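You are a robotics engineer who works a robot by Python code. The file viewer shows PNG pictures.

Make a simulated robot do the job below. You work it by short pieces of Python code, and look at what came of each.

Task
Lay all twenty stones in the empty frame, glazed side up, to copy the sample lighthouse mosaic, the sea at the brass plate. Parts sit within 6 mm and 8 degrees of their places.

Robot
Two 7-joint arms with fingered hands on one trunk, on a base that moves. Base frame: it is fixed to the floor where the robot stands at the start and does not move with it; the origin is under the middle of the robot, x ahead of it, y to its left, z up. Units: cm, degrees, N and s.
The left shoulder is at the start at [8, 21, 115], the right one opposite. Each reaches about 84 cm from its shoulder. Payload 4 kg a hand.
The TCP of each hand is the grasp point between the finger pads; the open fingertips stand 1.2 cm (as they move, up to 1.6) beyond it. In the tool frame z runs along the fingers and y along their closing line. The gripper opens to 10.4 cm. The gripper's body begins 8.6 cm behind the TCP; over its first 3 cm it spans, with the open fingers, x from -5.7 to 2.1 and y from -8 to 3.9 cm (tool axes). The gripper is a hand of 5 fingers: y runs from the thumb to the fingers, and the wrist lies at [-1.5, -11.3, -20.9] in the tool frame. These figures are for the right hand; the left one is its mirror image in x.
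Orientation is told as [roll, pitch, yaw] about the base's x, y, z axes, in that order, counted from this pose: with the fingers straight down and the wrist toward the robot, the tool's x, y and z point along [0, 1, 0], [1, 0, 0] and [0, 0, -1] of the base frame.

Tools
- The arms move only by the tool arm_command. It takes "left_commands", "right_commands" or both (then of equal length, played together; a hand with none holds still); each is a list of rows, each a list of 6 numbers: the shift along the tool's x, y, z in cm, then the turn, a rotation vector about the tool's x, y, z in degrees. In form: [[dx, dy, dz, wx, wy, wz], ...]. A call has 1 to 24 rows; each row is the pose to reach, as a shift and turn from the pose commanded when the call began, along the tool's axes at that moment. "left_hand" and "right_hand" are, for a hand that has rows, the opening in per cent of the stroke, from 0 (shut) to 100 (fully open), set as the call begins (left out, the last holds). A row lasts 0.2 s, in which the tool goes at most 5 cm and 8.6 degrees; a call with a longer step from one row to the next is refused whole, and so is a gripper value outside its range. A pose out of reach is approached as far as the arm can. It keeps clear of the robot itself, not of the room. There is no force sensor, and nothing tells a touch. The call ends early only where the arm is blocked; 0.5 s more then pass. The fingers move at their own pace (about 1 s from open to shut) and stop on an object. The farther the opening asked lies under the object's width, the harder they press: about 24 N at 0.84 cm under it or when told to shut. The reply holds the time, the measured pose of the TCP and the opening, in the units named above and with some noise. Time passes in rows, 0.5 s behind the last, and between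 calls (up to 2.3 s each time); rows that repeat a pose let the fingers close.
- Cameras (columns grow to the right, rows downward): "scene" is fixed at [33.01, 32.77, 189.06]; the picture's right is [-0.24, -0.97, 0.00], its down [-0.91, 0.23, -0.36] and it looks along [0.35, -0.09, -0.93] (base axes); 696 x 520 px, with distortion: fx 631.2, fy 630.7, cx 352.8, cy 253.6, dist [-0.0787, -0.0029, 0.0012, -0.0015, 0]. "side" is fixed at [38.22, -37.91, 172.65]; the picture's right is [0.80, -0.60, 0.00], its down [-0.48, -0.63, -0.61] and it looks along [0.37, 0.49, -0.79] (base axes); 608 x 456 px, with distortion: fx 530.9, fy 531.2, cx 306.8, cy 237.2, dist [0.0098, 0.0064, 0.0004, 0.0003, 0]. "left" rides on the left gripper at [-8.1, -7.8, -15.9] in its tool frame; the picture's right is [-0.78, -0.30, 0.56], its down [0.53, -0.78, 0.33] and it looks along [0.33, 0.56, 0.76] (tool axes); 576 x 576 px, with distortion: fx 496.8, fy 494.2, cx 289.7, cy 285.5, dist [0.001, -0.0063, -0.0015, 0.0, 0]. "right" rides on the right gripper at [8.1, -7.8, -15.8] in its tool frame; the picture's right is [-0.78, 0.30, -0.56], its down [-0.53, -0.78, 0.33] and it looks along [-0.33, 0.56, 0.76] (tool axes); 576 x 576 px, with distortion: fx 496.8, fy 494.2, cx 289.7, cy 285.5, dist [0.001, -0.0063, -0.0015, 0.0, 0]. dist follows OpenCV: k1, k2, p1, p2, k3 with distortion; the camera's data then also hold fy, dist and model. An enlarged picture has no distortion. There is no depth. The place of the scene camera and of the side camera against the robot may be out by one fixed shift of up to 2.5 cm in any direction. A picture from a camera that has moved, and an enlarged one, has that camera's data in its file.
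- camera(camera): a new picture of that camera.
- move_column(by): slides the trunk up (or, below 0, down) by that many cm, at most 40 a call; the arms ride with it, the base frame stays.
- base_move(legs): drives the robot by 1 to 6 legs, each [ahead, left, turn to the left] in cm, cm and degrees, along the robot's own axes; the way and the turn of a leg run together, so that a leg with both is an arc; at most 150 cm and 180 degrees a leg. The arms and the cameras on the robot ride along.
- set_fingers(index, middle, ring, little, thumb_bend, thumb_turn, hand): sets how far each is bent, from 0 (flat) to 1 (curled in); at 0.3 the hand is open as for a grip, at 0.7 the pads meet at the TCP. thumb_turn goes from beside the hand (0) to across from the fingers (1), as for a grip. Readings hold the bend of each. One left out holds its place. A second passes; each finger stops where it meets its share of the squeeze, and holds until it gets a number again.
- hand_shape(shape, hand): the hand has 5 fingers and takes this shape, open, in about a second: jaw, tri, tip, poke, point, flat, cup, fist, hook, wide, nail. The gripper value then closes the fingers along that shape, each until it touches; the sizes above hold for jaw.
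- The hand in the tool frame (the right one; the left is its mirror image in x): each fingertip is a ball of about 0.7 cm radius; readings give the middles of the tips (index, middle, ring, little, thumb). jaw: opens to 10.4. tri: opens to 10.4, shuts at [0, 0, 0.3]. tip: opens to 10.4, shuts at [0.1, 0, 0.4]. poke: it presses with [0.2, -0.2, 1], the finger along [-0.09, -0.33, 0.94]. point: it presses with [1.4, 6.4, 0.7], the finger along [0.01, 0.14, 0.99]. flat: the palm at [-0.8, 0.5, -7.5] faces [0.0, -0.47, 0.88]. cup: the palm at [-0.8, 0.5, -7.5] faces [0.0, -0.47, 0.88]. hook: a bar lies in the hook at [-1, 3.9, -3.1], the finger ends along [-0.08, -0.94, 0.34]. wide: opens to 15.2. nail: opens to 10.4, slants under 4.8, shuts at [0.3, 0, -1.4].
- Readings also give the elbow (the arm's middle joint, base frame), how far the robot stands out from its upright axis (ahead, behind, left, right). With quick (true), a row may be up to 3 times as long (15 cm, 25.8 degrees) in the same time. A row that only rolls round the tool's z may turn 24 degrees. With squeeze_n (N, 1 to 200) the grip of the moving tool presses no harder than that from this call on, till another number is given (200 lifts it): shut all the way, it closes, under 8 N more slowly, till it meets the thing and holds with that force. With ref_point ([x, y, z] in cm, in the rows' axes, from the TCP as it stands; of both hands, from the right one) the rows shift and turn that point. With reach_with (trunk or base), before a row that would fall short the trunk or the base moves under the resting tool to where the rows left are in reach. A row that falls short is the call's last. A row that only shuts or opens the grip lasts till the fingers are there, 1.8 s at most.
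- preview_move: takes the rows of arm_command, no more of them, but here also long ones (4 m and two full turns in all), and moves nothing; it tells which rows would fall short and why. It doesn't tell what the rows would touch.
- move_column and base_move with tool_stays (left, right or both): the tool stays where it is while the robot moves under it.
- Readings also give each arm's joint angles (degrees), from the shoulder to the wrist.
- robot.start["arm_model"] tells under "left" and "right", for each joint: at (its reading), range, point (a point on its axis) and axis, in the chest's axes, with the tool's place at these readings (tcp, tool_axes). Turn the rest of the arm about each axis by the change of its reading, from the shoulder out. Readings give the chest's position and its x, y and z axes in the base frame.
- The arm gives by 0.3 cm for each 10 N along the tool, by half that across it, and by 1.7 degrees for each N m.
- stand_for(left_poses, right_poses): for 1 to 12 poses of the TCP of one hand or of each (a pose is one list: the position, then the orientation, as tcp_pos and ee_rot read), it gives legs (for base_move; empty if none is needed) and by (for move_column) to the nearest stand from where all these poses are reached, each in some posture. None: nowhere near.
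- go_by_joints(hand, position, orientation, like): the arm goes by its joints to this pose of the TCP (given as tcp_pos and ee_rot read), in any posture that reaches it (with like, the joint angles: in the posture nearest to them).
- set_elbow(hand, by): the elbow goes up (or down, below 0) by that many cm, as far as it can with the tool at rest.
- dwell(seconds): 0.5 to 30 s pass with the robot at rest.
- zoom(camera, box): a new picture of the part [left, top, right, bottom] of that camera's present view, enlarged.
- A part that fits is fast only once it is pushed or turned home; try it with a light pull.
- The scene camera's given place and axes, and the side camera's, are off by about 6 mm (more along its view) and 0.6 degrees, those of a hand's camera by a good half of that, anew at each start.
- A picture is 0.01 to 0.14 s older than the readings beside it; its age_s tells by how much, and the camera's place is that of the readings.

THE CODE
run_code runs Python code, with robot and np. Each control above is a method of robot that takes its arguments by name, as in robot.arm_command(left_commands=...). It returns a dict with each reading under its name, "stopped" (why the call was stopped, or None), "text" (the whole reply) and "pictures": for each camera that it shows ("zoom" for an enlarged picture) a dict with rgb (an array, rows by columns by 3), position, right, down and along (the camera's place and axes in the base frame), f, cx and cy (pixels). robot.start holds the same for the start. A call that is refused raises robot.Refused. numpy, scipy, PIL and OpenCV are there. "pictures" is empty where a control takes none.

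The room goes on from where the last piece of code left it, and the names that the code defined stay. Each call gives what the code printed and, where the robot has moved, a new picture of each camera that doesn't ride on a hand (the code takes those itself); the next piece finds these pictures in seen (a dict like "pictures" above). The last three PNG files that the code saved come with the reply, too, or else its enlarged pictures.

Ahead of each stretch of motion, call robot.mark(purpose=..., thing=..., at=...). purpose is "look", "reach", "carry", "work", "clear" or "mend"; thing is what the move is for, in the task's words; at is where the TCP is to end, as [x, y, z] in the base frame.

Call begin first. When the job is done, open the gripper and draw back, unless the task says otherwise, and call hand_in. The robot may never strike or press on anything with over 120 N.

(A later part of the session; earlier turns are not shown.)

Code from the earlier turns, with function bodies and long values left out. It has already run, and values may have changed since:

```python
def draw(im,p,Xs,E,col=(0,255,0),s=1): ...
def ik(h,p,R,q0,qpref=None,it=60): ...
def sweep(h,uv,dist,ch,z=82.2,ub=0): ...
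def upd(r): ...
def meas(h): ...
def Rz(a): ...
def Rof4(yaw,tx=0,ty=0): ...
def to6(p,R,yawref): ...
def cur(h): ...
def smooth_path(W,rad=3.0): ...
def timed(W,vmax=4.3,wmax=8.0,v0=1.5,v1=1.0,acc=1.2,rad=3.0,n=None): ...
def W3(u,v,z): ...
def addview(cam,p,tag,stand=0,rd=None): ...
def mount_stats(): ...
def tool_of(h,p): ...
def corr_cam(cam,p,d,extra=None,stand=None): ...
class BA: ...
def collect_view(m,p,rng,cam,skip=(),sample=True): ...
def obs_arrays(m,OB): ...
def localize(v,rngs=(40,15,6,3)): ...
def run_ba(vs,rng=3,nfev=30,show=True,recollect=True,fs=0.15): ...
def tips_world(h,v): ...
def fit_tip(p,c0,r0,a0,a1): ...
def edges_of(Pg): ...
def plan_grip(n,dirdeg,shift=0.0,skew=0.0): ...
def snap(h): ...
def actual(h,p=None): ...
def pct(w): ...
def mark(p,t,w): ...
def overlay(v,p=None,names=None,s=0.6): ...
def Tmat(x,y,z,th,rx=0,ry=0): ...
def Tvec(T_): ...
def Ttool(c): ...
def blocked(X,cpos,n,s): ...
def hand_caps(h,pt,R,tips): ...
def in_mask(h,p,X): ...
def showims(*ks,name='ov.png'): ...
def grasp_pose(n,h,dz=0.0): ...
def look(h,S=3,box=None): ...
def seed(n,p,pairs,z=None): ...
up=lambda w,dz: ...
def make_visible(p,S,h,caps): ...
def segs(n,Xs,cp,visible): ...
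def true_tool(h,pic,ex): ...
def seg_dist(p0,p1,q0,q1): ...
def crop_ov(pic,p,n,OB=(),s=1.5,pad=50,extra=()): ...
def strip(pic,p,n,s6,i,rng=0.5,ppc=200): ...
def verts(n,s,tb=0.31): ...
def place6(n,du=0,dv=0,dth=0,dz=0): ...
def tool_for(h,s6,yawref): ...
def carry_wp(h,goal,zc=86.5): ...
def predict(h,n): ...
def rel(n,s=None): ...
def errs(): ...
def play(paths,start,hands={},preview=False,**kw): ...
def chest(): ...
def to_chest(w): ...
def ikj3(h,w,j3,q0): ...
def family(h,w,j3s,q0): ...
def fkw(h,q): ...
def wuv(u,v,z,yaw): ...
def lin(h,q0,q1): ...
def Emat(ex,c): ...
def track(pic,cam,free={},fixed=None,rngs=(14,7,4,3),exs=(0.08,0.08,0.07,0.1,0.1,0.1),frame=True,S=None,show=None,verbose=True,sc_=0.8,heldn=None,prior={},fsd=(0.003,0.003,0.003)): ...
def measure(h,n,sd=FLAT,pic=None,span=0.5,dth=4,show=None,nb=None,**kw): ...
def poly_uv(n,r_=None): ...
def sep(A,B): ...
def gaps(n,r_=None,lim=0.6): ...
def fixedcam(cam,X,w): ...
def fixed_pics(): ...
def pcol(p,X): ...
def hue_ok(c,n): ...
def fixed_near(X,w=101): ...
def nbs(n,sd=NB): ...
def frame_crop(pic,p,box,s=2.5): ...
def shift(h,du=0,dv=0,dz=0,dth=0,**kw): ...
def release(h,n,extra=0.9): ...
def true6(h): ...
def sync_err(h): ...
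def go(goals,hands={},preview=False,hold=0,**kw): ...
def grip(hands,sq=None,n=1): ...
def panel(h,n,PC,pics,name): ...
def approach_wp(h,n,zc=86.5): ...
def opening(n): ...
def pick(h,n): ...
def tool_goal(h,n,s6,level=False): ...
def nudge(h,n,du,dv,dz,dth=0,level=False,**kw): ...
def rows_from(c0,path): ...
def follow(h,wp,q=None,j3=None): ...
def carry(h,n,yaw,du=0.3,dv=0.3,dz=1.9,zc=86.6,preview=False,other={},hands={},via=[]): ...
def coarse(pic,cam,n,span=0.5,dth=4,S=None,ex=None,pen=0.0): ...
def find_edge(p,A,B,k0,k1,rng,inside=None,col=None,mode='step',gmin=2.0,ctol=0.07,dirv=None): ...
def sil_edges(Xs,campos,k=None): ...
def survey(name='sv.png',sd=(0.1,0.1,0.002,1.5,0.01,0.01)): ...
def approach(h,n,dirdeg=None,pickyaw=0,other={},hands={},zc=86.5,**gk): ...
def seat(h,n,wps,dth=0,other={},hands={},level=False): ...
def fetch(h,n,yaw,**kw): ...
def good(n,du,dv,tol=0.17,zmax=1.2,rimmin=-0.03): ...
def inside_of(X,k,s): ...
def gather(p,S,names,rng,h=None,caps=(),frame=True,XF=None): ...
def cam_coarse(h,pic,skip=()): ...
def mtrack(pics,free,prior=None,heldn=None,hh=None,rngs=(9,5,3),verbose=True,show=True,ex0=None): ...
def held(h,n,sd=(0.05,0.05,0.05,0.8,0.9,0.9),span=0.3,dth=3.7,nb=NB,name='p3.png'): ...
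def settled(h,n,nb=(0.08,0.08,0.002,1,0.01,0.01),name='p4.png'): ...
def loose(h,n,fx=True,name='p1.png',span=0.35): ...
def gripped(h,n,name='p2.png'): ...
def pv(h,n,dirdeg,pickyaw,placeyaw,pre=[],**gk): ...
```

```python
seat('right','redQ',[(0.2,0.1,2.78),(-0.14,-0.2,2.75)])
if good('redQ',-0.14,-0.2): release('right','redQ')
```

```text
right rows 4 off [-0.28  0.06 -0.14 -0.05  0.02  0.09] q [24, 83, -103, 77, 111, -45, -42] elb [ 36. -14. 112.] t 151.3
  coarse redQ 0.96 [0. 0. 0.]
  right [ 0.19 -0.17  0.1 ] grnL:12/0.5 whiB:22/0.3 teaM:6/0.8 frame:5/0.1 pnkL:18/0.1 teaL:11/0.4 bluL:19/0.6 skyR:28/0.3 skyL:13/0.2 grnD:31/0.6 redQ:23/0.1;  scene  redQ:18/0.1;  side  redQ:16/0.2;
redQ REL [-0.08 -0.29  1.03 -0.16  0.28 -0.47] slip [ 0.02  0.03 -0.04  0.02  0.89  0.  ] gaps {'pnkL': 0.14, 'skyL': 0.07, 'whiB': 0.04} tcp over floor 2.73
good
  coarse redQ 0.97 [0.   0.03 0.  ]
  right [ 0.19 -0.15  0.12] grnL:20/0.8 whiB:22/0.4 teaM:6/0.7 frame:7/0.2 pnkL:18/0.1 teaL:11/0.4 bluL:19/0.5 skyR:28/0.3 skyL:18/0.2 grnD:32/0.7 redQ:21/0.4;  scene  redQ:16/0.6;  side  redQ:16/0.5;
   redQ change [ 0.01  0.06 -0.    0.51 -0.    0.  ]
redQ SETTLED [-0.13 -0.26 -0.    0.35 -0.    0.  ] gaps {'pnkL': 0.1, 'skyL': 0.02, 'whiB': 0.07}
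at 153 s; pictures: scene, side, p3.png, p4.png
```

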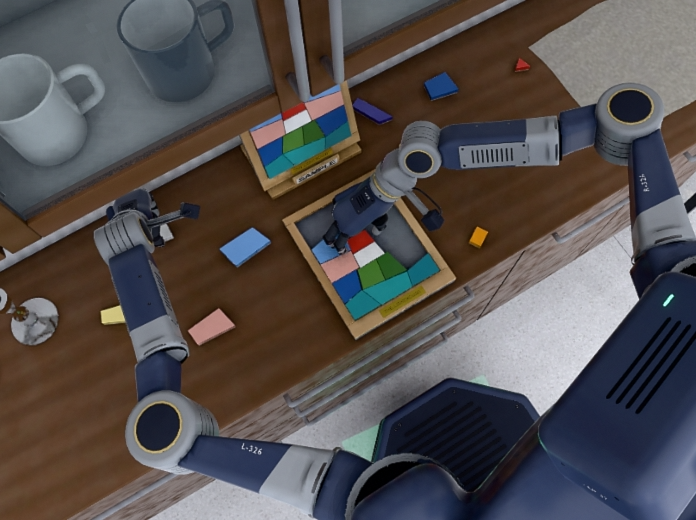

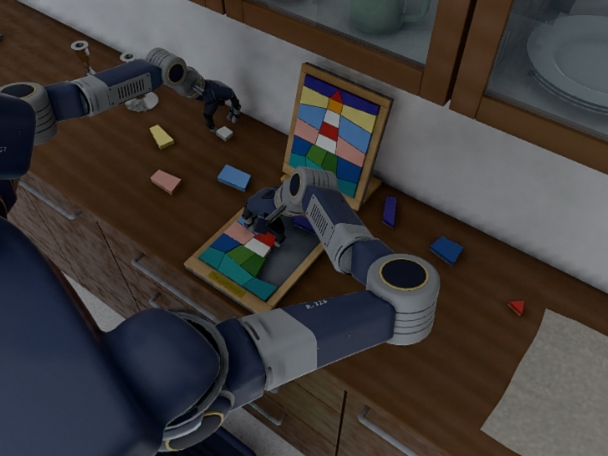

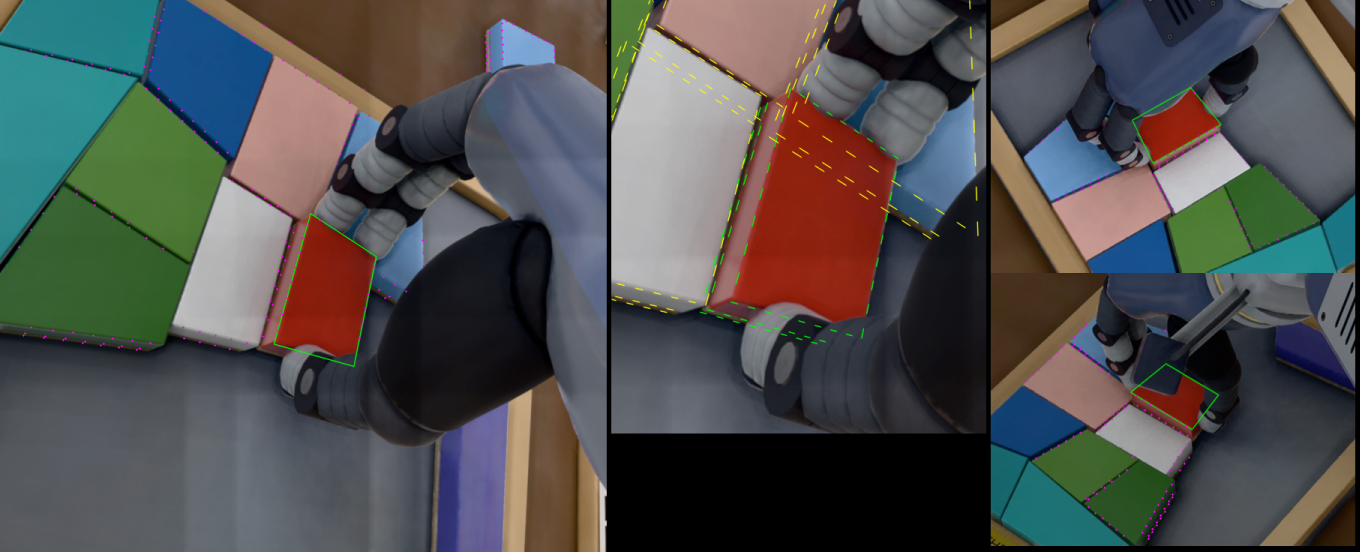

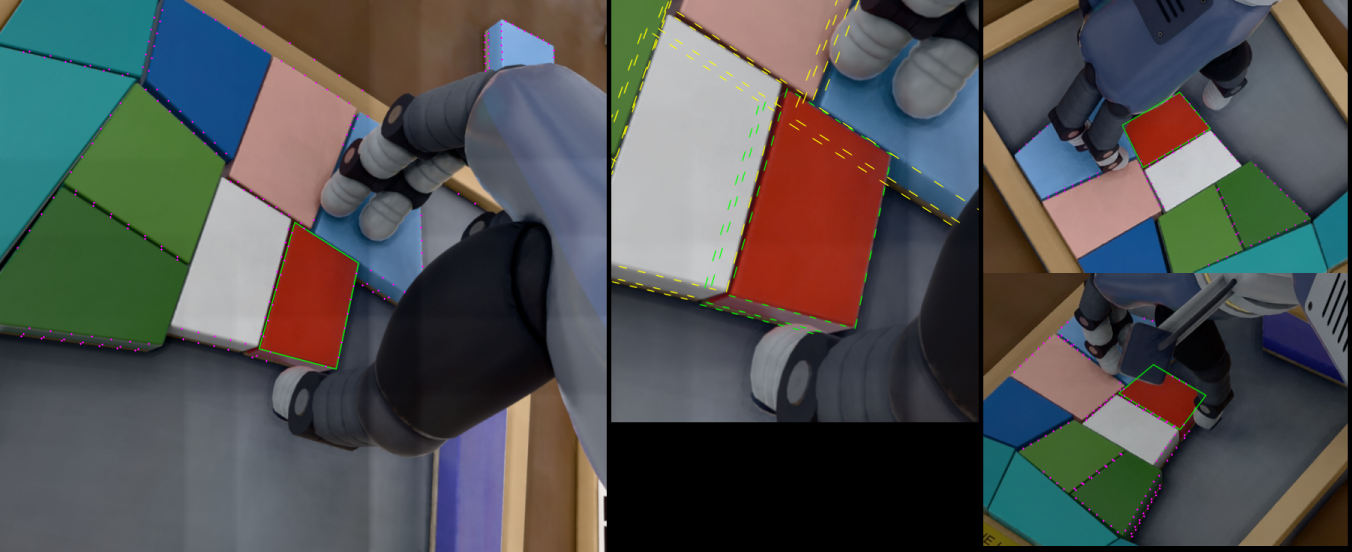

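```python
pv('right','bluR',180,0,191)
if approach('right','bluR',180,0):
    loose('left','whiS',name=None); fetch('left','whiS',0)
```

```text
bluR 180 {'c': array([ 0.01, -0.03]), 'rel': np.float64(-169.1), 'w': np.float64(4.47), 'wedge': np.float64(10.9), 's': np.float64(0.0), 'marg': array([-2.7,  2.5]), 'pickyaw': np.int64(0)} pick -1 place 191
every row is in reach
bluR pick yaw -1 every row is in reach
right rows 12 off [ 0.02  0.05  0.05 -0.06  0.08  0.21] q [32, 92, -123, 47, 104, -32, 18] elb [ 39. -16. 117.] t 156.4
  coarse bluR 0.98 [ 0.06 -0.06  0.6 ]
  right [-0.08  0.06  0.03] bluR:50/0.2;  scene  bluR:48/0.1;  side  ;
bluR tcp over counter 4.16 hand off grasp [-0.05  0.12  2.48 -0.03  0.1   0.23]
  coarse whiS 0.98 [ 0.09 -0.12  0.  ]
  left [-0.11  0.12  0.02] whiS:28/0.1;  scene  whiS:11/0.9;  side  whiS:31/0.2;
whiS tcp over counter 4.30 hand off grasp [-0.09 -0.09  2.62 -0.21  0.16  0.14]
left rows 3 off [ 0.19 -0.15 -0.22 -0.38 -0.18 -0.21] q [36, 76, -90, 39, 86, -42, -6] elb [-38. -18. 108.] t 157.4
  coarse whiS 0.97 [ 0.09 -0.21  0.  ]
  left [-0.12  0.09  0.14] whiS:34/0.2;  scene  whiS:7/0.9;  side  whiS:30/0.6;
whiS tcp over counter 1.60 hand off grasp [ 0.06 -0.02 -0.08 -0.17 -0.18 -0.15]
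  coarse whiS 0.92 [0.06 0.   1.8 ]
  left [-0.1   0.08  0.1 ] whiS:21/0.6;  scene  whiS:6/1.2;  side  whiS:22/0.8;
   whiS change [ 0.07 -0.02 -0.01  2.04 -0.34  0.32]
whiS IN HAND [-0.01 -0.17  1.6 ] tips [[-0.91, 1.78, 0.4], [0.87, 1.81, 0.41], [0.04, -2.21, 0.24]] span-w 1.12
(12, 'every row is in reach')
left rows 12 off [ 0.02  0.   -0.14  0.06  0.31  0.1 ] q [18, 83, -102, 91, 44, -70, 83] elb [-31. -13. 112.] t 162.4
  coarse whiS 0.86 [ 0.03 -0.06  0.6 ]
  left [0.02 0.03 0.04] whiB:16/0.3 frame:13/0.2 pnkL:3/2.4 whiS:12/0.2 purR:60/0.9 redQ:25/0.4;  scene  ;  side  ;
whiS REL [ 0.32  0.31  1.76  0.61 -0.31  0.59] slip [ 0.06 -0.03 -0.04  0.47 -0.4  -0.21] gaps {'skyL': 0.42} tcp over floor 3.40
at 162 s; pictures: scene, side, p1.png, p2.png, p3.png
```

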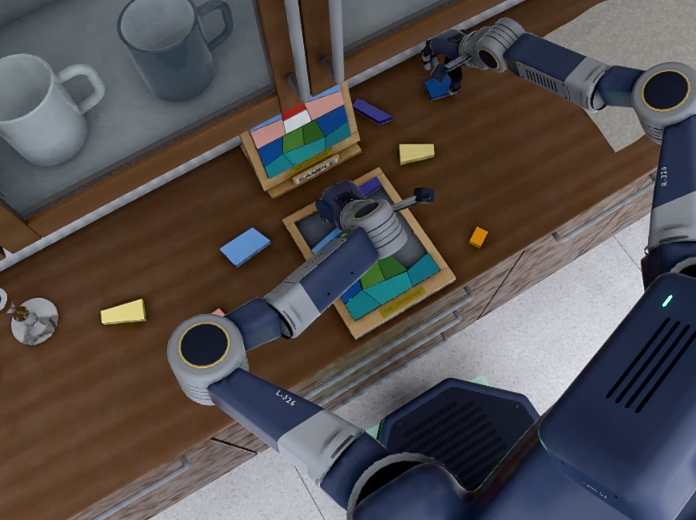

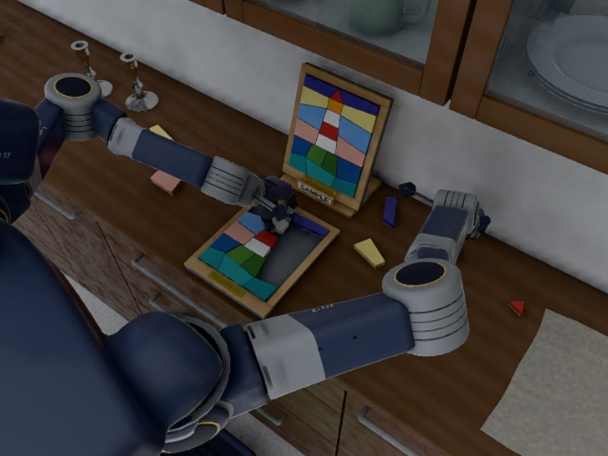

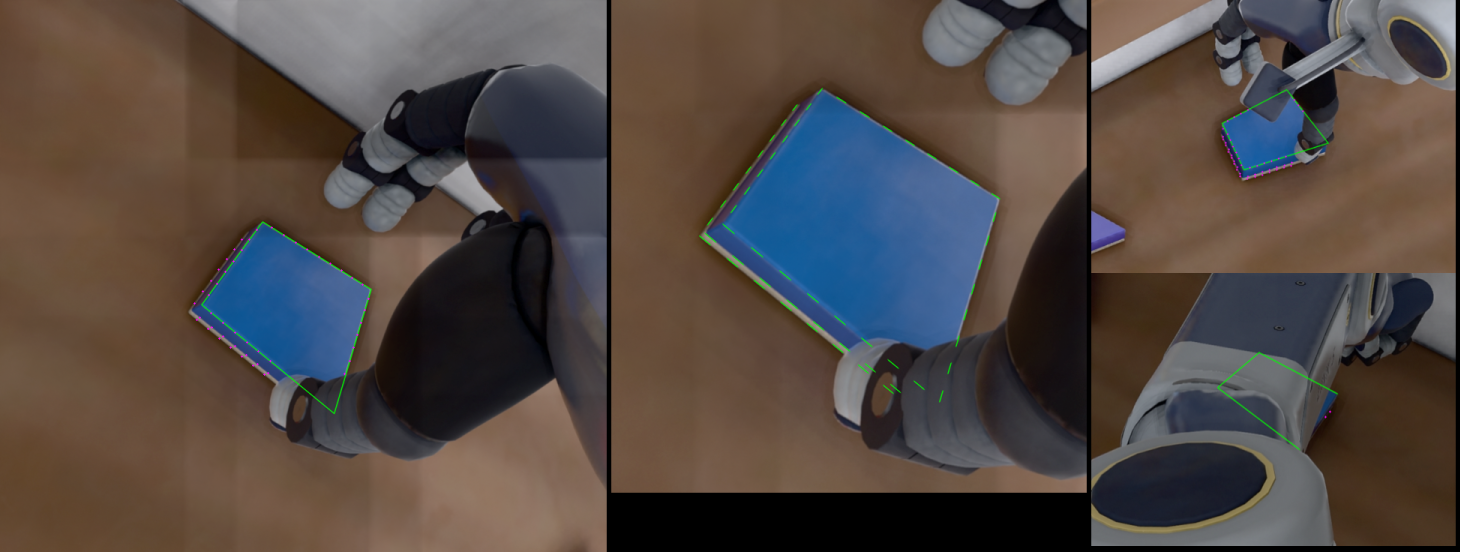

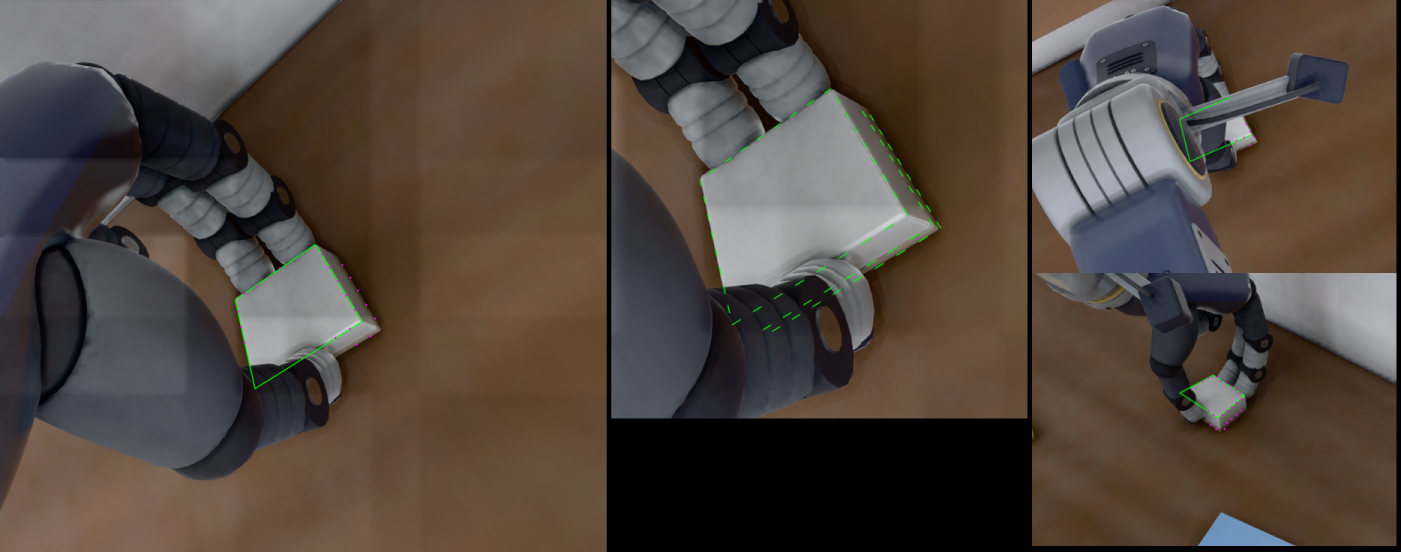

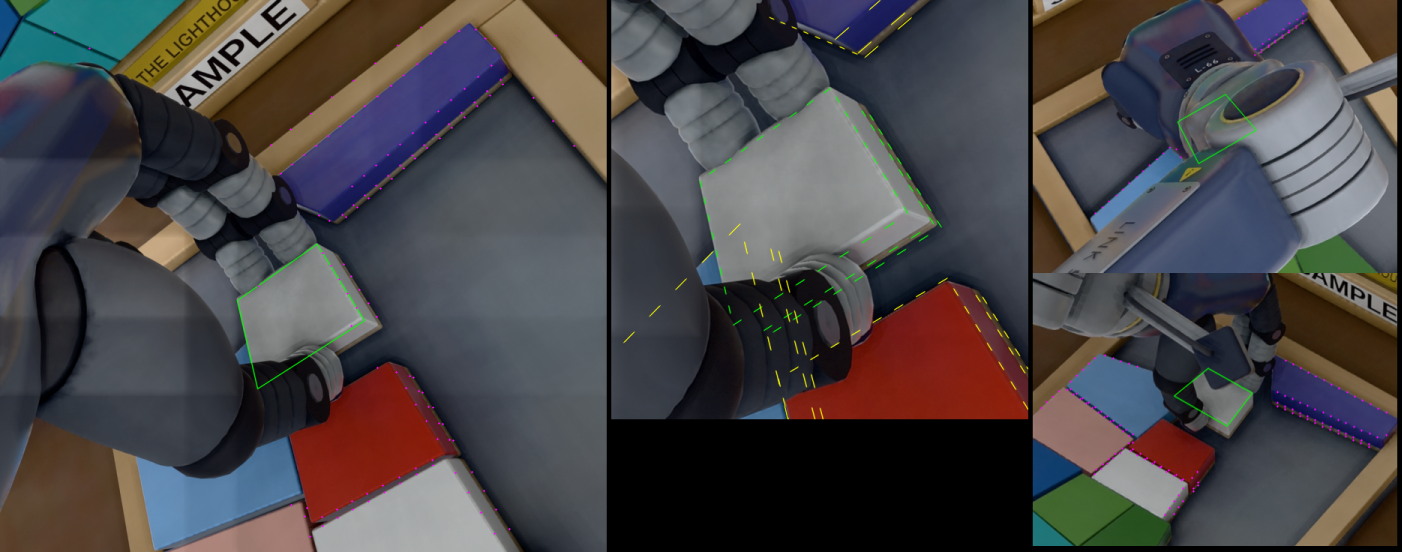

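```python
seat('left','whiS',[(0.15,0.08,2.77),(-0.13,-0.24,2.74)])
if good('whiS',-0.13,-0.24): release('left','whiS')
```

```text
left rows 4 off [-0.13  0.03  0.11 -0.   -0.35 -0.16] q [19, 82, -103, 92, 42, -69, 84] elb [-32. -13. 111.] t 163.4
  coarse whiS 0.88 [0.   0.03 0.  ]
  left [ 0.07 -0.01 -0.05] whiB:17/0.3 frame:13/0.4 whiS:11/0.4 purR:63/0.8 redQ:22/0.2;  scene  ;  side  ;
whiS REL [-0.18 -0.28  1.18 -0.34 -0.67  0.33] slip [ 0.03  0.   -0.    0.09 -0.51 -0.4 ] gaps {'skyL': -0.03, 'redQ': 0.08} tcp over floor 2.78
good
  coarse whiS 0.98 [ 0.   -0.03 -0.6 ]
  left [ 0.06 -0.02 -0.06] whiB:17/0.4 frame:12/0.4 whiS:19/0.1 purR:63/0.7 redQ:24/0.1;  scene  ;  side  ;
   whiS change [ 0.   -0.02 -0.   -1.13  0.    0.  ]
whiS SETTLED [-0.16 -0.28 -0.   -1.47  0.    0.  ] gaps {'skyL': -0.05, 'redQ': 0.04}
at 165 s; pictures: scene, side, p3.png, p4.png
```

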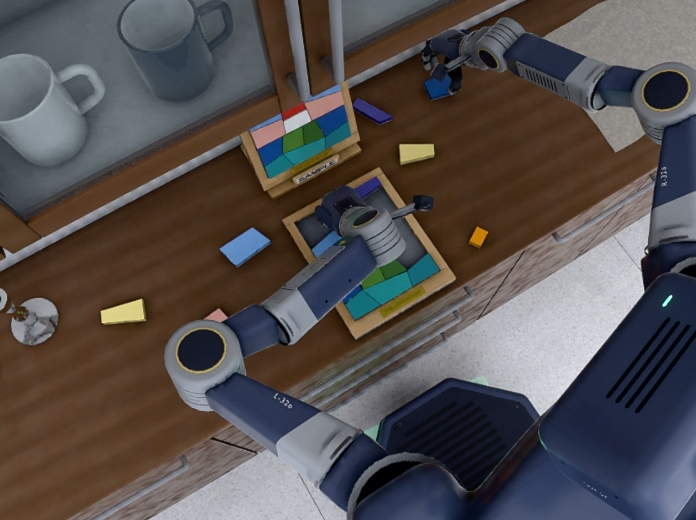

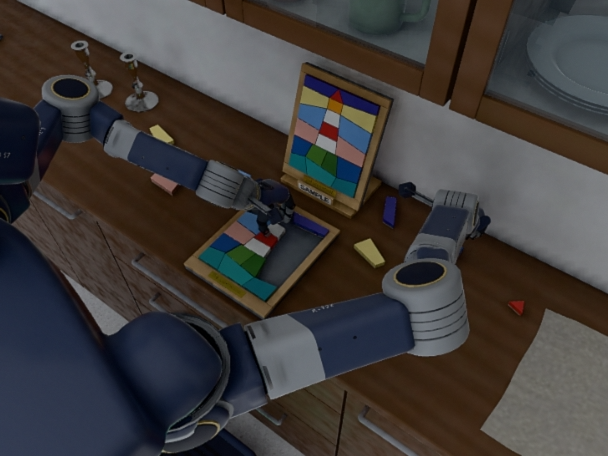

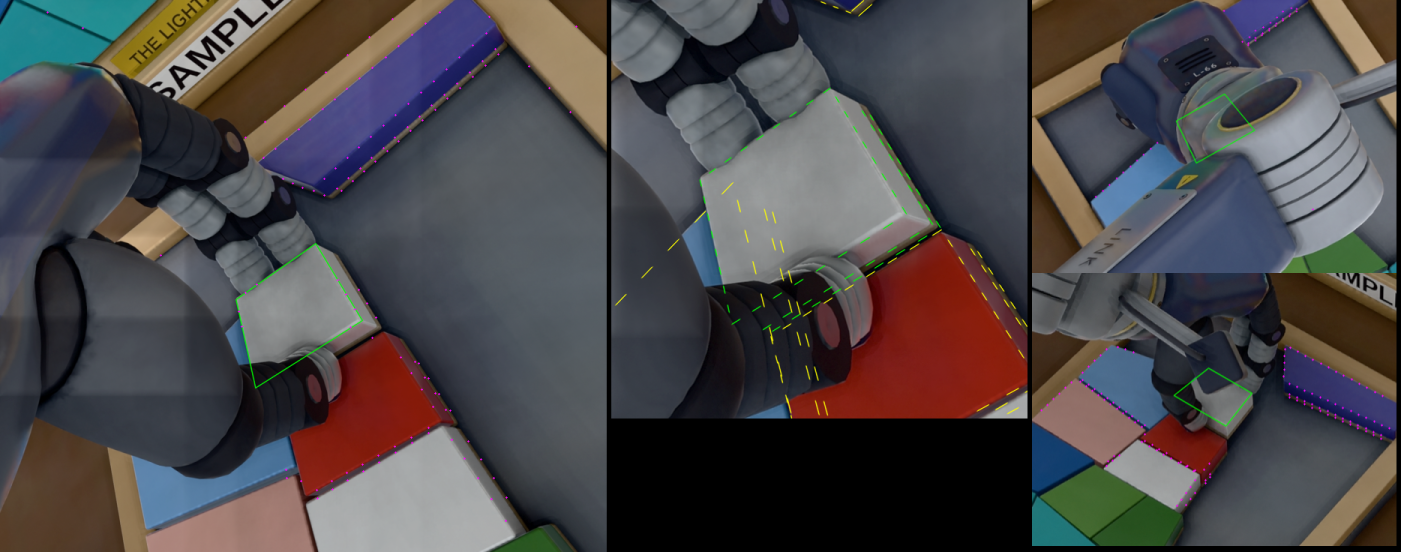

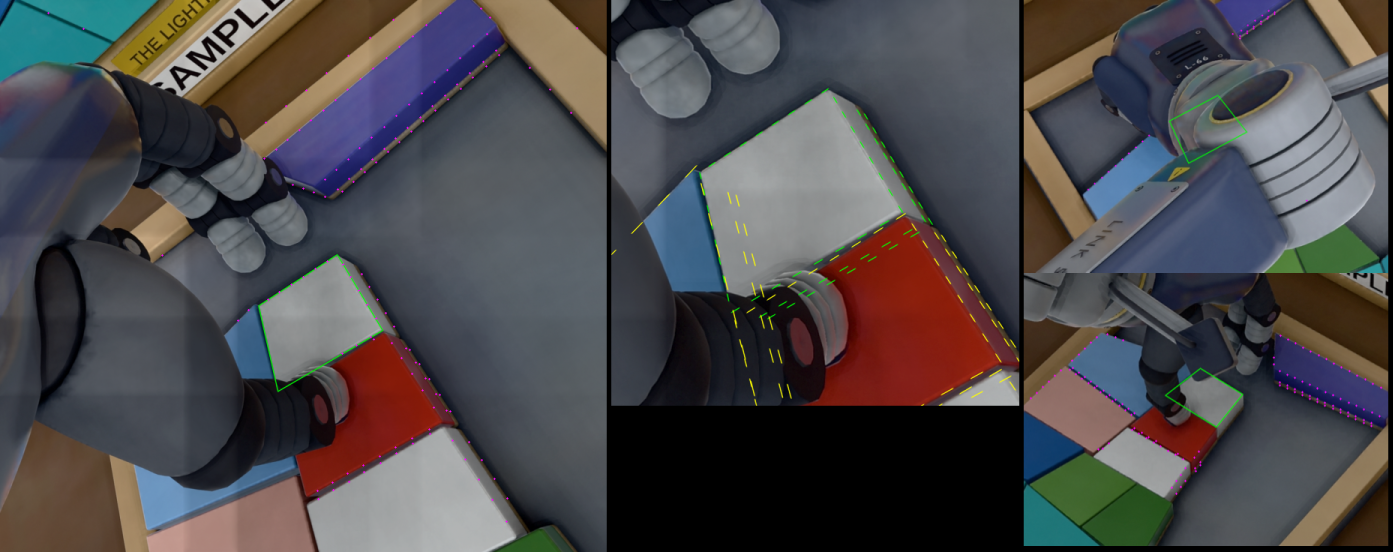

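```python
pv('left','pnkR',-90,97,-90)
if approach('left','pnkR',-90,97):
    survey()
    loose('right','bluR',name=None); fetch('right','bluR',191,du=0.25,dv=0.3)
```

```text
pnkR -90 {'c': array([0.21, 0.  ]), 'rel': np.float64(-90.0), 'w': np.float64(6.91), 'wedge': np.float64(6.34), 's': np.float64(0.0), 'marg': array([-1.9,  1.2]), 'pickyaw': np.int64(97)} pick 97 place -90
every row is in reach
pnkR pick yaw 97 every row is in reach
left rows 14 off [-0.01  0.07  0.14 -0.09 -0.31 -0.04] q [41, 83, -102, 82, 61, -105, 138] elb [-41. -20. 112.] t 169.0
  coarse pnkR 0.89 [-0.09  0.06  0.  ]
  left [ 0.11 -0.09  0.  ] pnkR:50/0.4;  side  pnkR:52/0.2;
pnkR tcp over counter 4.21 hand off grasp [ 0.08 -0.02  2.53 -0.05 -0.26 -0.06]
  purR [ 0.06 -0.09  1.87] {'rimR': 0.03, 'rimT': 0.06}
  teaL [-0.1  -0.06  0.5 ] {'teaM': 0.09, 'bluL': 0.2, 'grnL': 0.21, 'rimL': 0.01, 'rimB': 0.03}
  teaM [-0.08 -0.13  0.26] {'teaL': 0.09, 'teaR': -0.01, 'bluL': 0.34, 'grnL': 0.08, 'grnD': 0.14, 'rimB': -0.03}
  teaR [-0.16 -0.08 -0.7 ] {'teaM': -0.01, 'grnD': 0.15, 'rimR': 0.25, 'rimB': 0.0}
  bluL [-0.09  0.05  0.22] {'teaL': 0.2, 'teaM': 0.34, 'grnL': 0.22, 'pnkL': -0.06, 'rimL': 0.02}
  grnL [-0.02 -0.15  1.04] {'teaL': 0.21, 'teaM': 0.08, 'bluL': 0.22, 'pnkL': 0.17, 'grnD': 0.06, 'whiB': -0.06}
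  pnkL [-0.1  -0.11 -0.03] {'bluL': -0.06, 'grnL': 0.17, 'skyL': 0.16, 'whiB': 0.06, 'redQ': 0.1, 'rimL': 0.01}
  skyL [-0.03 -0.06  0.06] {'pnkL': 0.16, 'redQ': 0.02, 'whiS': -0.02, 'rimL': 0.09}
  grnD [-0.05 -0.06  1.42] {'teaM': 0.14, 'teaR': 0.15, 'grnL': 0.06, 'whiB': -0.05}
  whiB [-0.14 -0.27  1.58] {'grnL': -0.06, 'pnkL': 0.06, 'grnD': -0.05, 'redQ': 0.05}
  redQ [-0.14 -0.28  0.39] {'pnkL': 0.1, 'skyL': 0.02, 'whiB': 0.05, 'whiS': 0.05}
  whiS [-0.15 -0.28 -1.4 ] {'skyL': -0.02, 'redQ': 0.05}
  coarse bluR 0.97 [-0.09  0.09  0.  ]
  right [ 0.02 -0.05  0.1 ] bluR:49/0.3;  scene  bluR:47/0.2;  side  ;
bluR tcp over counter 4.14 hand off grasp [-0.04  0.13  2.46 -0.01  0.13  0.12]
right rows 3 off [ 0.05  0.03 -0.17  0.07 -0.29  0.03] q [32, 89, -124, 46, 102, -30, 18] elb [ 39. -16. 116.] t 169.9
  coarse bluR 0.88 [0.   0.12 0.  ]
  right [-0.07 -0.06  0.12] bluR:46/0.4;  scene  bluR:42/0.2;
bluR tcp over counter 1.64 hand off grasp [-0.01 -0.06 -0.04 -0.09 -0.3  -0.04]
  coarse bluR 0.85 [0.12 0.03 0.6 ]
  right [-0.09 -0.06  0.17] bluR:44/0.5;  scene  bluR:37/0.3;  side  ;
   bluR change [ 0.13  0.01 -0.01  0.36  0.24  0.47]
bluR IN HAND [0.02 0.01 1.71] tips [[0.87, 2.58, 0.46], [-0.91, 2.72, 0.33], [0.0, -2.92, 0.31]] span-w 1.10
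(23, 'every row is in reach')
right rows 23 off [-0.26 -0.05 -0.11  0.06  0.06 -0.07] q [6, 82, -98, 56, 113, -107, -138] elb [ 27. -11. 111.] t 176.7
  coarse bluR 0.83 [0.03 0.   0.  ]
  right [0.34 0.14 0.05] whiB:6/0.3 teaR:14/0.4 bluR:46/0.3 frame:17/0.3 redQ:4/0.1 oran:17/0.3;  scene  bluR:20/1.0;  side  bluR:13/1.7;
bluR REL [ 0.18  0.51  1.86 -0.06  0.46 -0.05] slip [ 0.01  0.07  0.04 -0.05  0.02  0.35] gaps {'teaR': 0.6, 'grnD': 0.37, 'rimR': -0.06} tcp over floor 3.53
at 177 s; pictures: scene, side, sv.png, p2.png, p3.png
```

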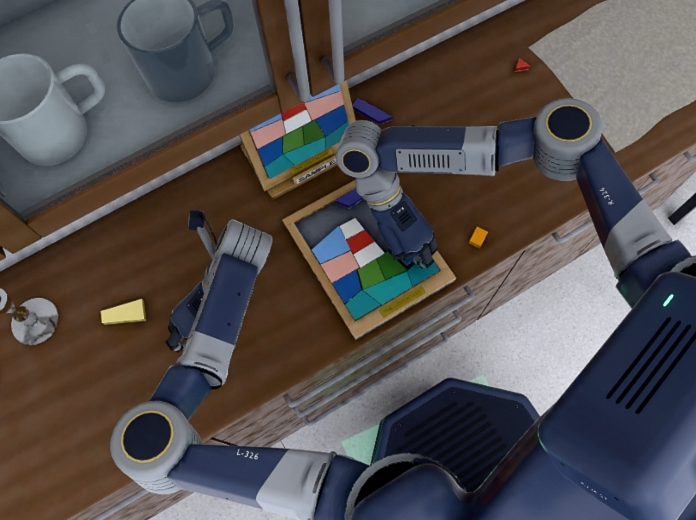

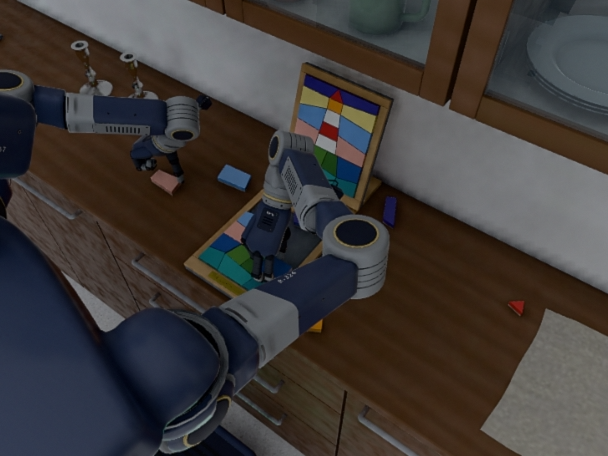

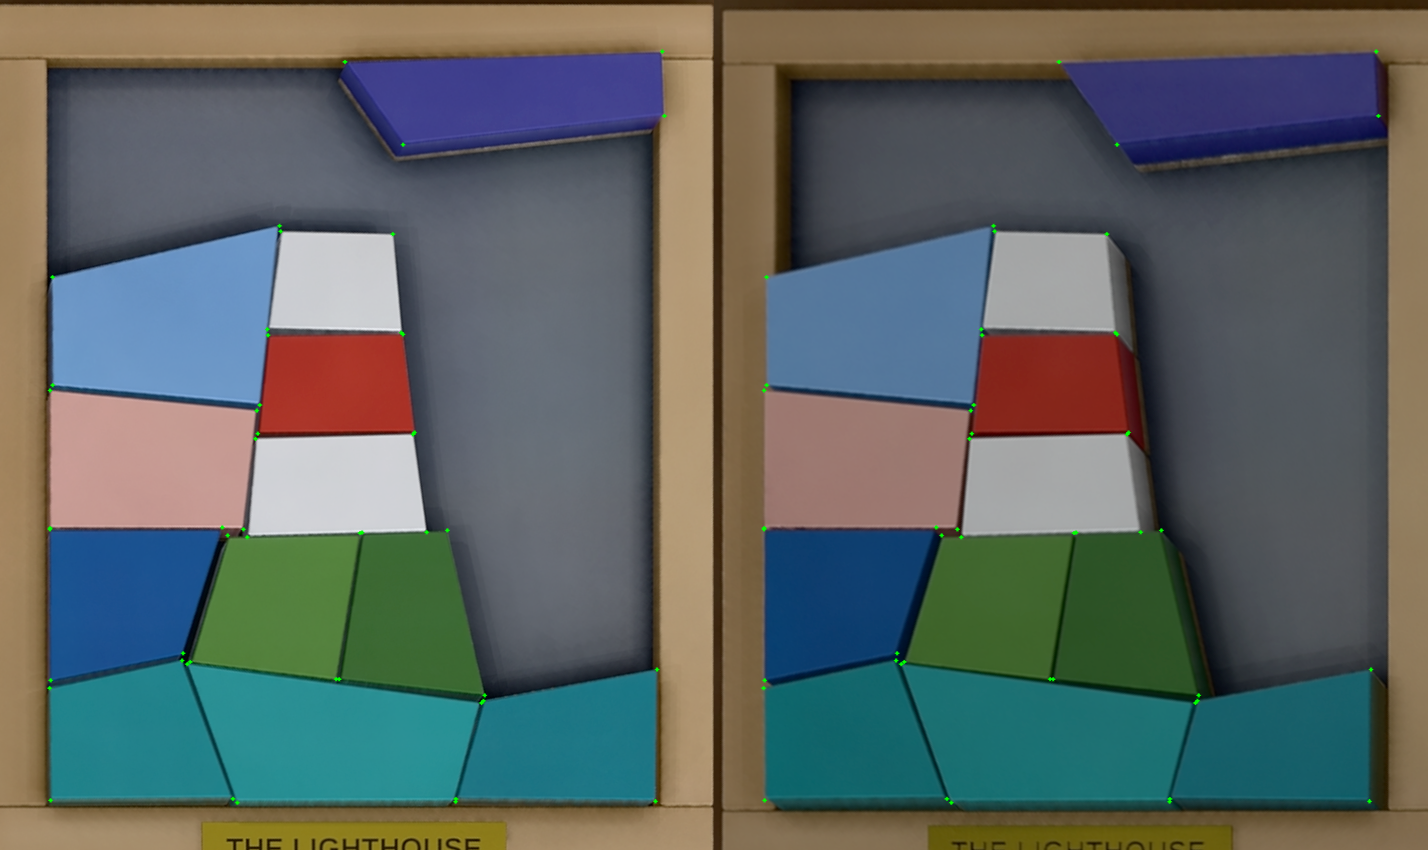

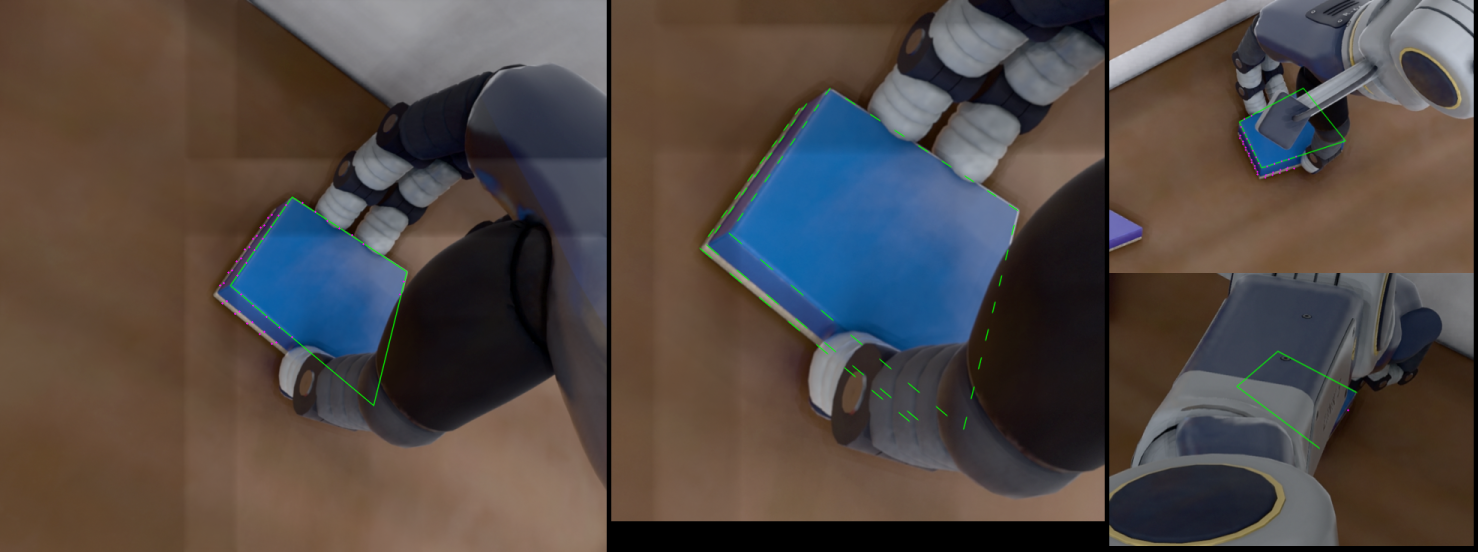

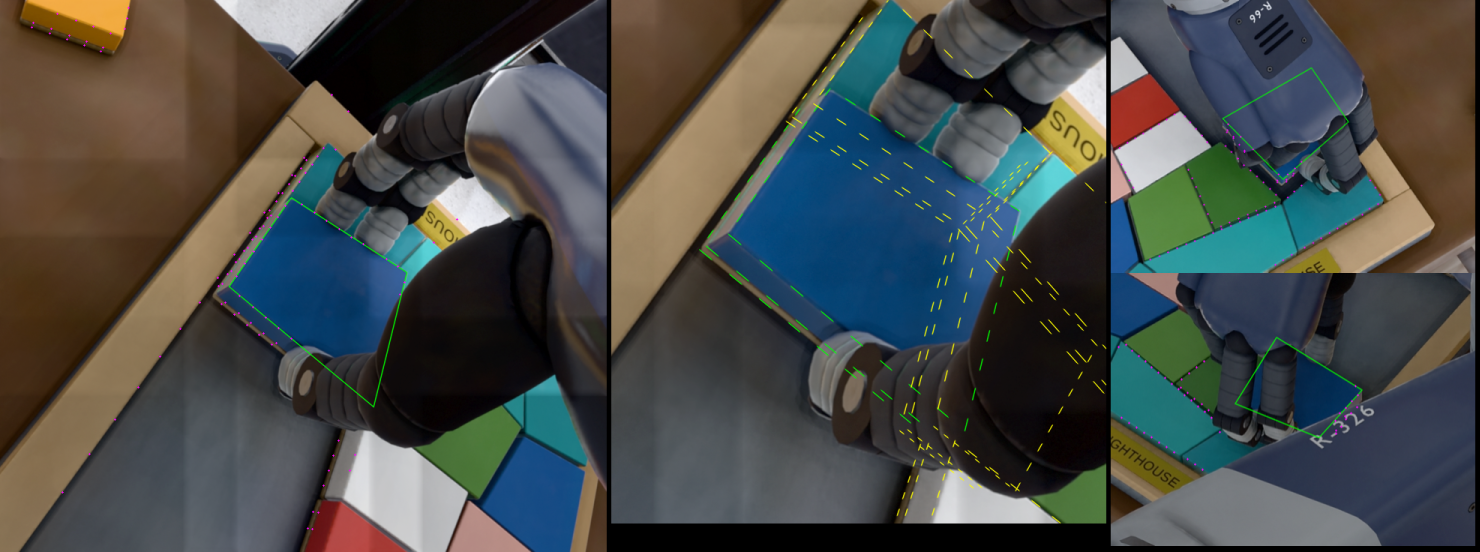

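```python
print(gaps('bluR',np.array([-0.1,-0.13,0,0])))
seat('right','bluR',[(0.2,0.22,2.78),(-0.1,-0.13,2.75)])
good('bluR',-0.1,-0.13)
```

```text
{'teaM': 0.11, 'teaR': 0.01, 'grnD': -0.03, 'rimR': 0.22}
right rows 4 off [-0.19 -0.17  0.04 -0.2  -0.    0.07] q [6, 81, -99, 57, 113, -105, -138] elb [ 27. -11. 111.] t 178.2
  coarse bluR 0.83 [0.  0.  0.6]
  right [ 0.23  0.1  -0.  ] whiB:7/0.2 teaR:14/0.4 bluR:40/0.3 frame:18/0.3 redQ:3/0.1 oran:11/0.3;  scene  bluR:12/1.1;  side  bluR:7/2.0;
bluR REL [-0.08 -0.08  1.14  0.71  1.02  0.32] slip [-0.03  0.06  0.07  0.87 -0.29  0.99] gaps {'teaM': 0.16, 'teaR': 0.01, 'grnD': -0.02, 'rimR': 0.18} tcp over floor 2.78
good
at 178 s; pictures: scene, side, p3.png
```

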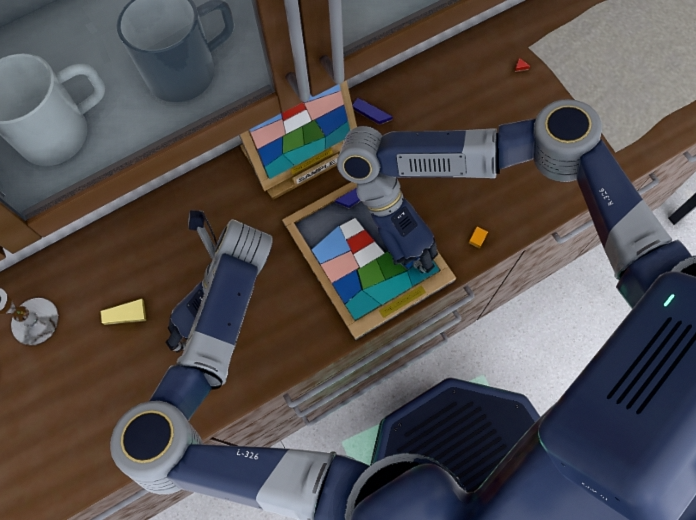

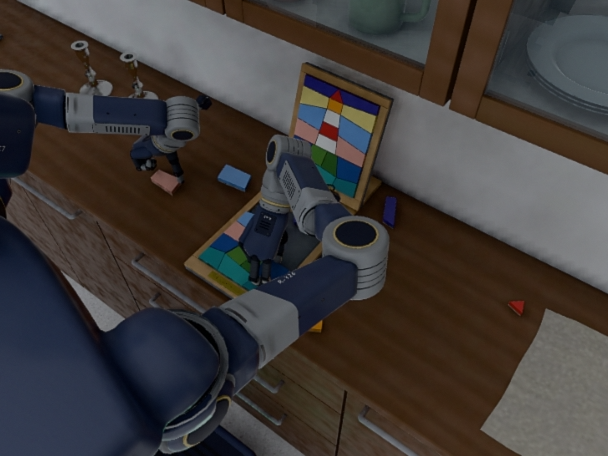

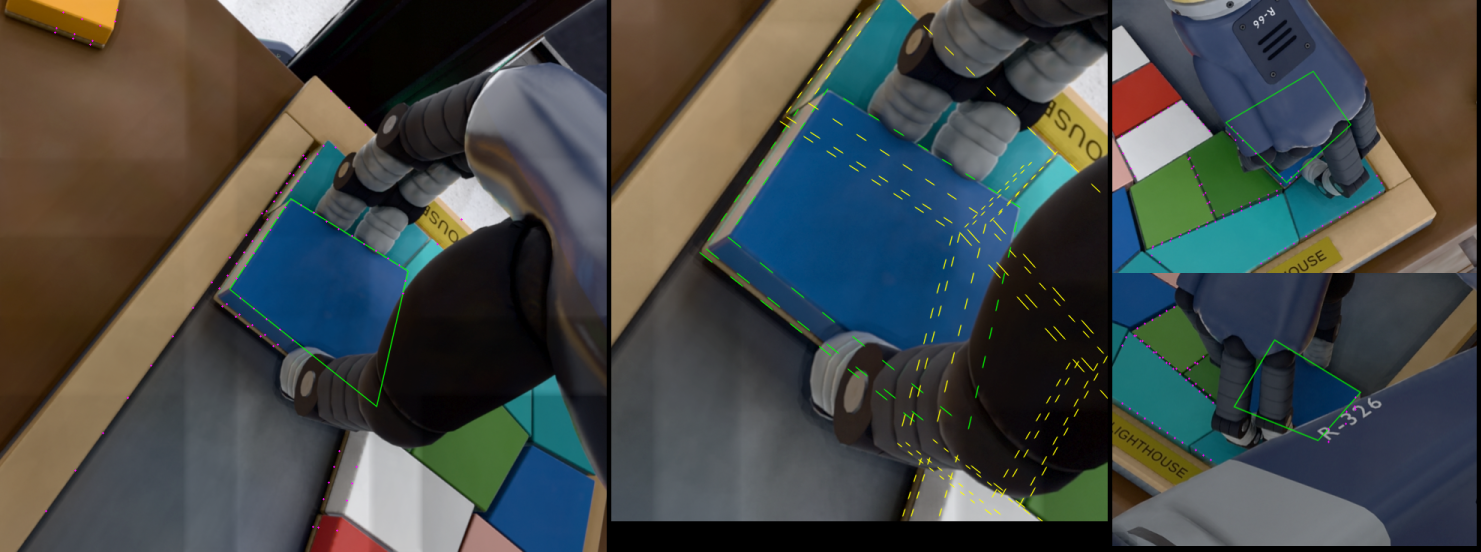

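```python
release('right','bluR')
```

```text
coarse bluR 0.97 [-0.03  0.03  0.6 ]
  right [0.25 0.15 0.13] whiB:3/0.3 teaR:22/0.3 bluR:41/0.5 frame:17/0.2 redQ:3/0.5 oran:11/0.4;  scene  ;  side  ;
bluR SETTLED [-0.12 -0.09 -0.    1.47  0.   -0.  ] gaps {'teaM': 0.16, 'teaR': 0.01, 'grnD': -0.04, 'rimR': 0.19}
at 180 s; pictures: scene, side, p4.png
```

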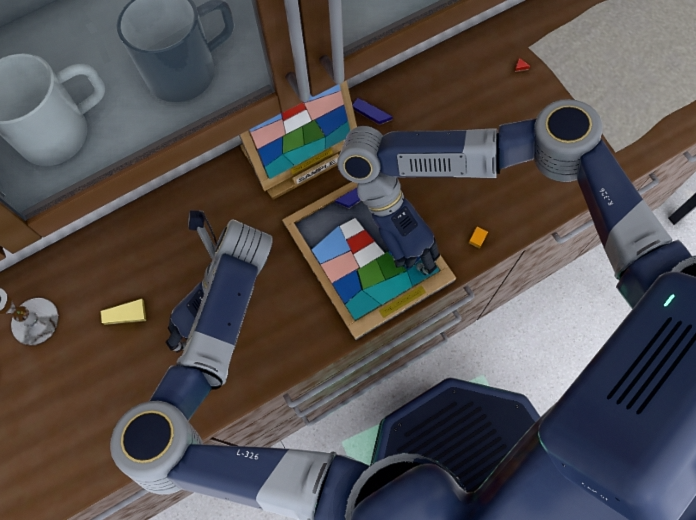

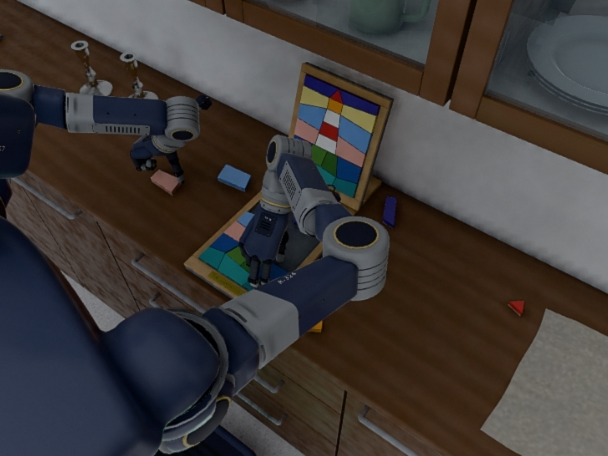

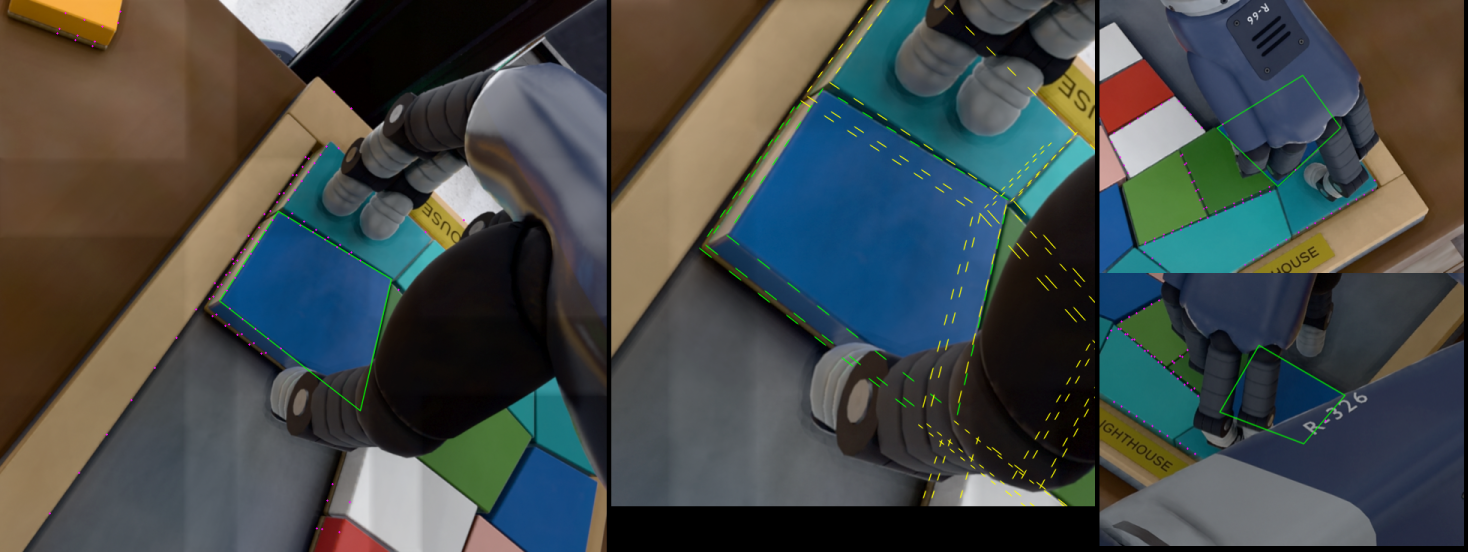

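```python
pv('right','yelL',90,61,90)
if approach('right','yelL',90,61):
    loose('left','pnkR',name=None); fetch('left','pnkR',-90,du=0.25,dv=0.3)
```

```text
yelL 90 {'c': array([ 0.3, -0. ]), 'rel': np.float64(90.0), 'w': np.float64(6.68), 'wedge': np.float64(0.0), 's': np.float64(0.0), 'marg': array([-1.7,  2.3]), 'pickyaw': np.int64(61)} pick 61 place 90
every row is in reach
yelL pick yaw 61 every row is in reach
right rows 17 off [-0.16  0.11  0.05  0.14  0.03  0.01] q [40, 83, -100, 62, 118, -51, -52] elb [ 43. -19. 112.] t 184.0
  coarse yelL 0.93 [-0.15  0.21  0.  ]
  right [ 0.13 -0.2  -0.01] frame:16/0.2 purR:6/0.8 yelL:48/0.3;  scene  yelL:47/0.4;  side  yelL:38/0.3;
yelL tcp over counter 4.13 hand off grasp [-0.   -0.12  2.45  0.31  0.1  -0.09]
  coarse pnkR 0.88 [0.   0.03 0.  ]
  left [ 0.02 -0.06  0.05] pnkR:51/0.5;  side  pnkR:52/0.2;
pnkR tcp over counter 4.21 hand off grasp [ 0.09  0.01  2.53 -0.   -0.3   0.11]
left rows 3 off [-0.18  0.2  -0.05 -0.02 -0.26 -0.25] q [41, 80, -104, 80, 58, -103, 139] elb [-41. -20. 110.] t 185.0
  coarse pnkR 0.87 [-0.21  0.24  0.  ]
  left [ 0.18 -0.19  0.01] pnkR:47/0.7;  side  pnkR:44/0.3;
pnkR tcp over counter 1.63 hand off grasp [ 0.02 -0.03 -0.05 -0.01 -0.18 -0.28]
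  coarse pnkR 0.92 [ 0.18 -0.33  0.  ]
  left [0.07 0.01 0.03] pnkR:43/0.5;  side  pnkR:41/0.3;
   pnkR change [ 0.04 -0.09 -0.   -0.07 -0.22  0.32]
pnkR IN HAND [-0.03 -0.36  1.7 ] tips [[-0.85, 3.83, 0.37], [0.89, 3.67, 0.4], [0.03, -4.28, 0.29]] span-w 1.12
(24, 'every row is in reach')
left rows 24 off [-0.14 -0.07 -0.04  0.05 -0.16 -0.22] q [19, 82, -100, 76, 110, -49, -43] elb [-32. -13. 112.] t 191.9
  coarse pnkR 0.81 [0.   0.03 0.  ]
  left [-0.01  0.14 -0.11] whiB:6/0.4 bluR:23/0.2 teaR:10/0.9 grnL:4/0.5 frame:8/0.4 pnkR:42/0.4;  scene  pnkR:32/0.5;  side  pnkR:32/0.4;
pnkR REL [ 0.09  0.2   1.75 -0.61 -0.47  0.35] slip [-0.03  0.02  0.01 -0.72 -0.22 -0.26] gaps {'grnD': 0.35, 'whiB': 0.34, 'redQ': 0.37, 'bluR': 0.28, 'rimR': 0.02} tcp over floor 3.43
at 192 s; pictures: scene, side, p1.png, p2.png, p3.png
```

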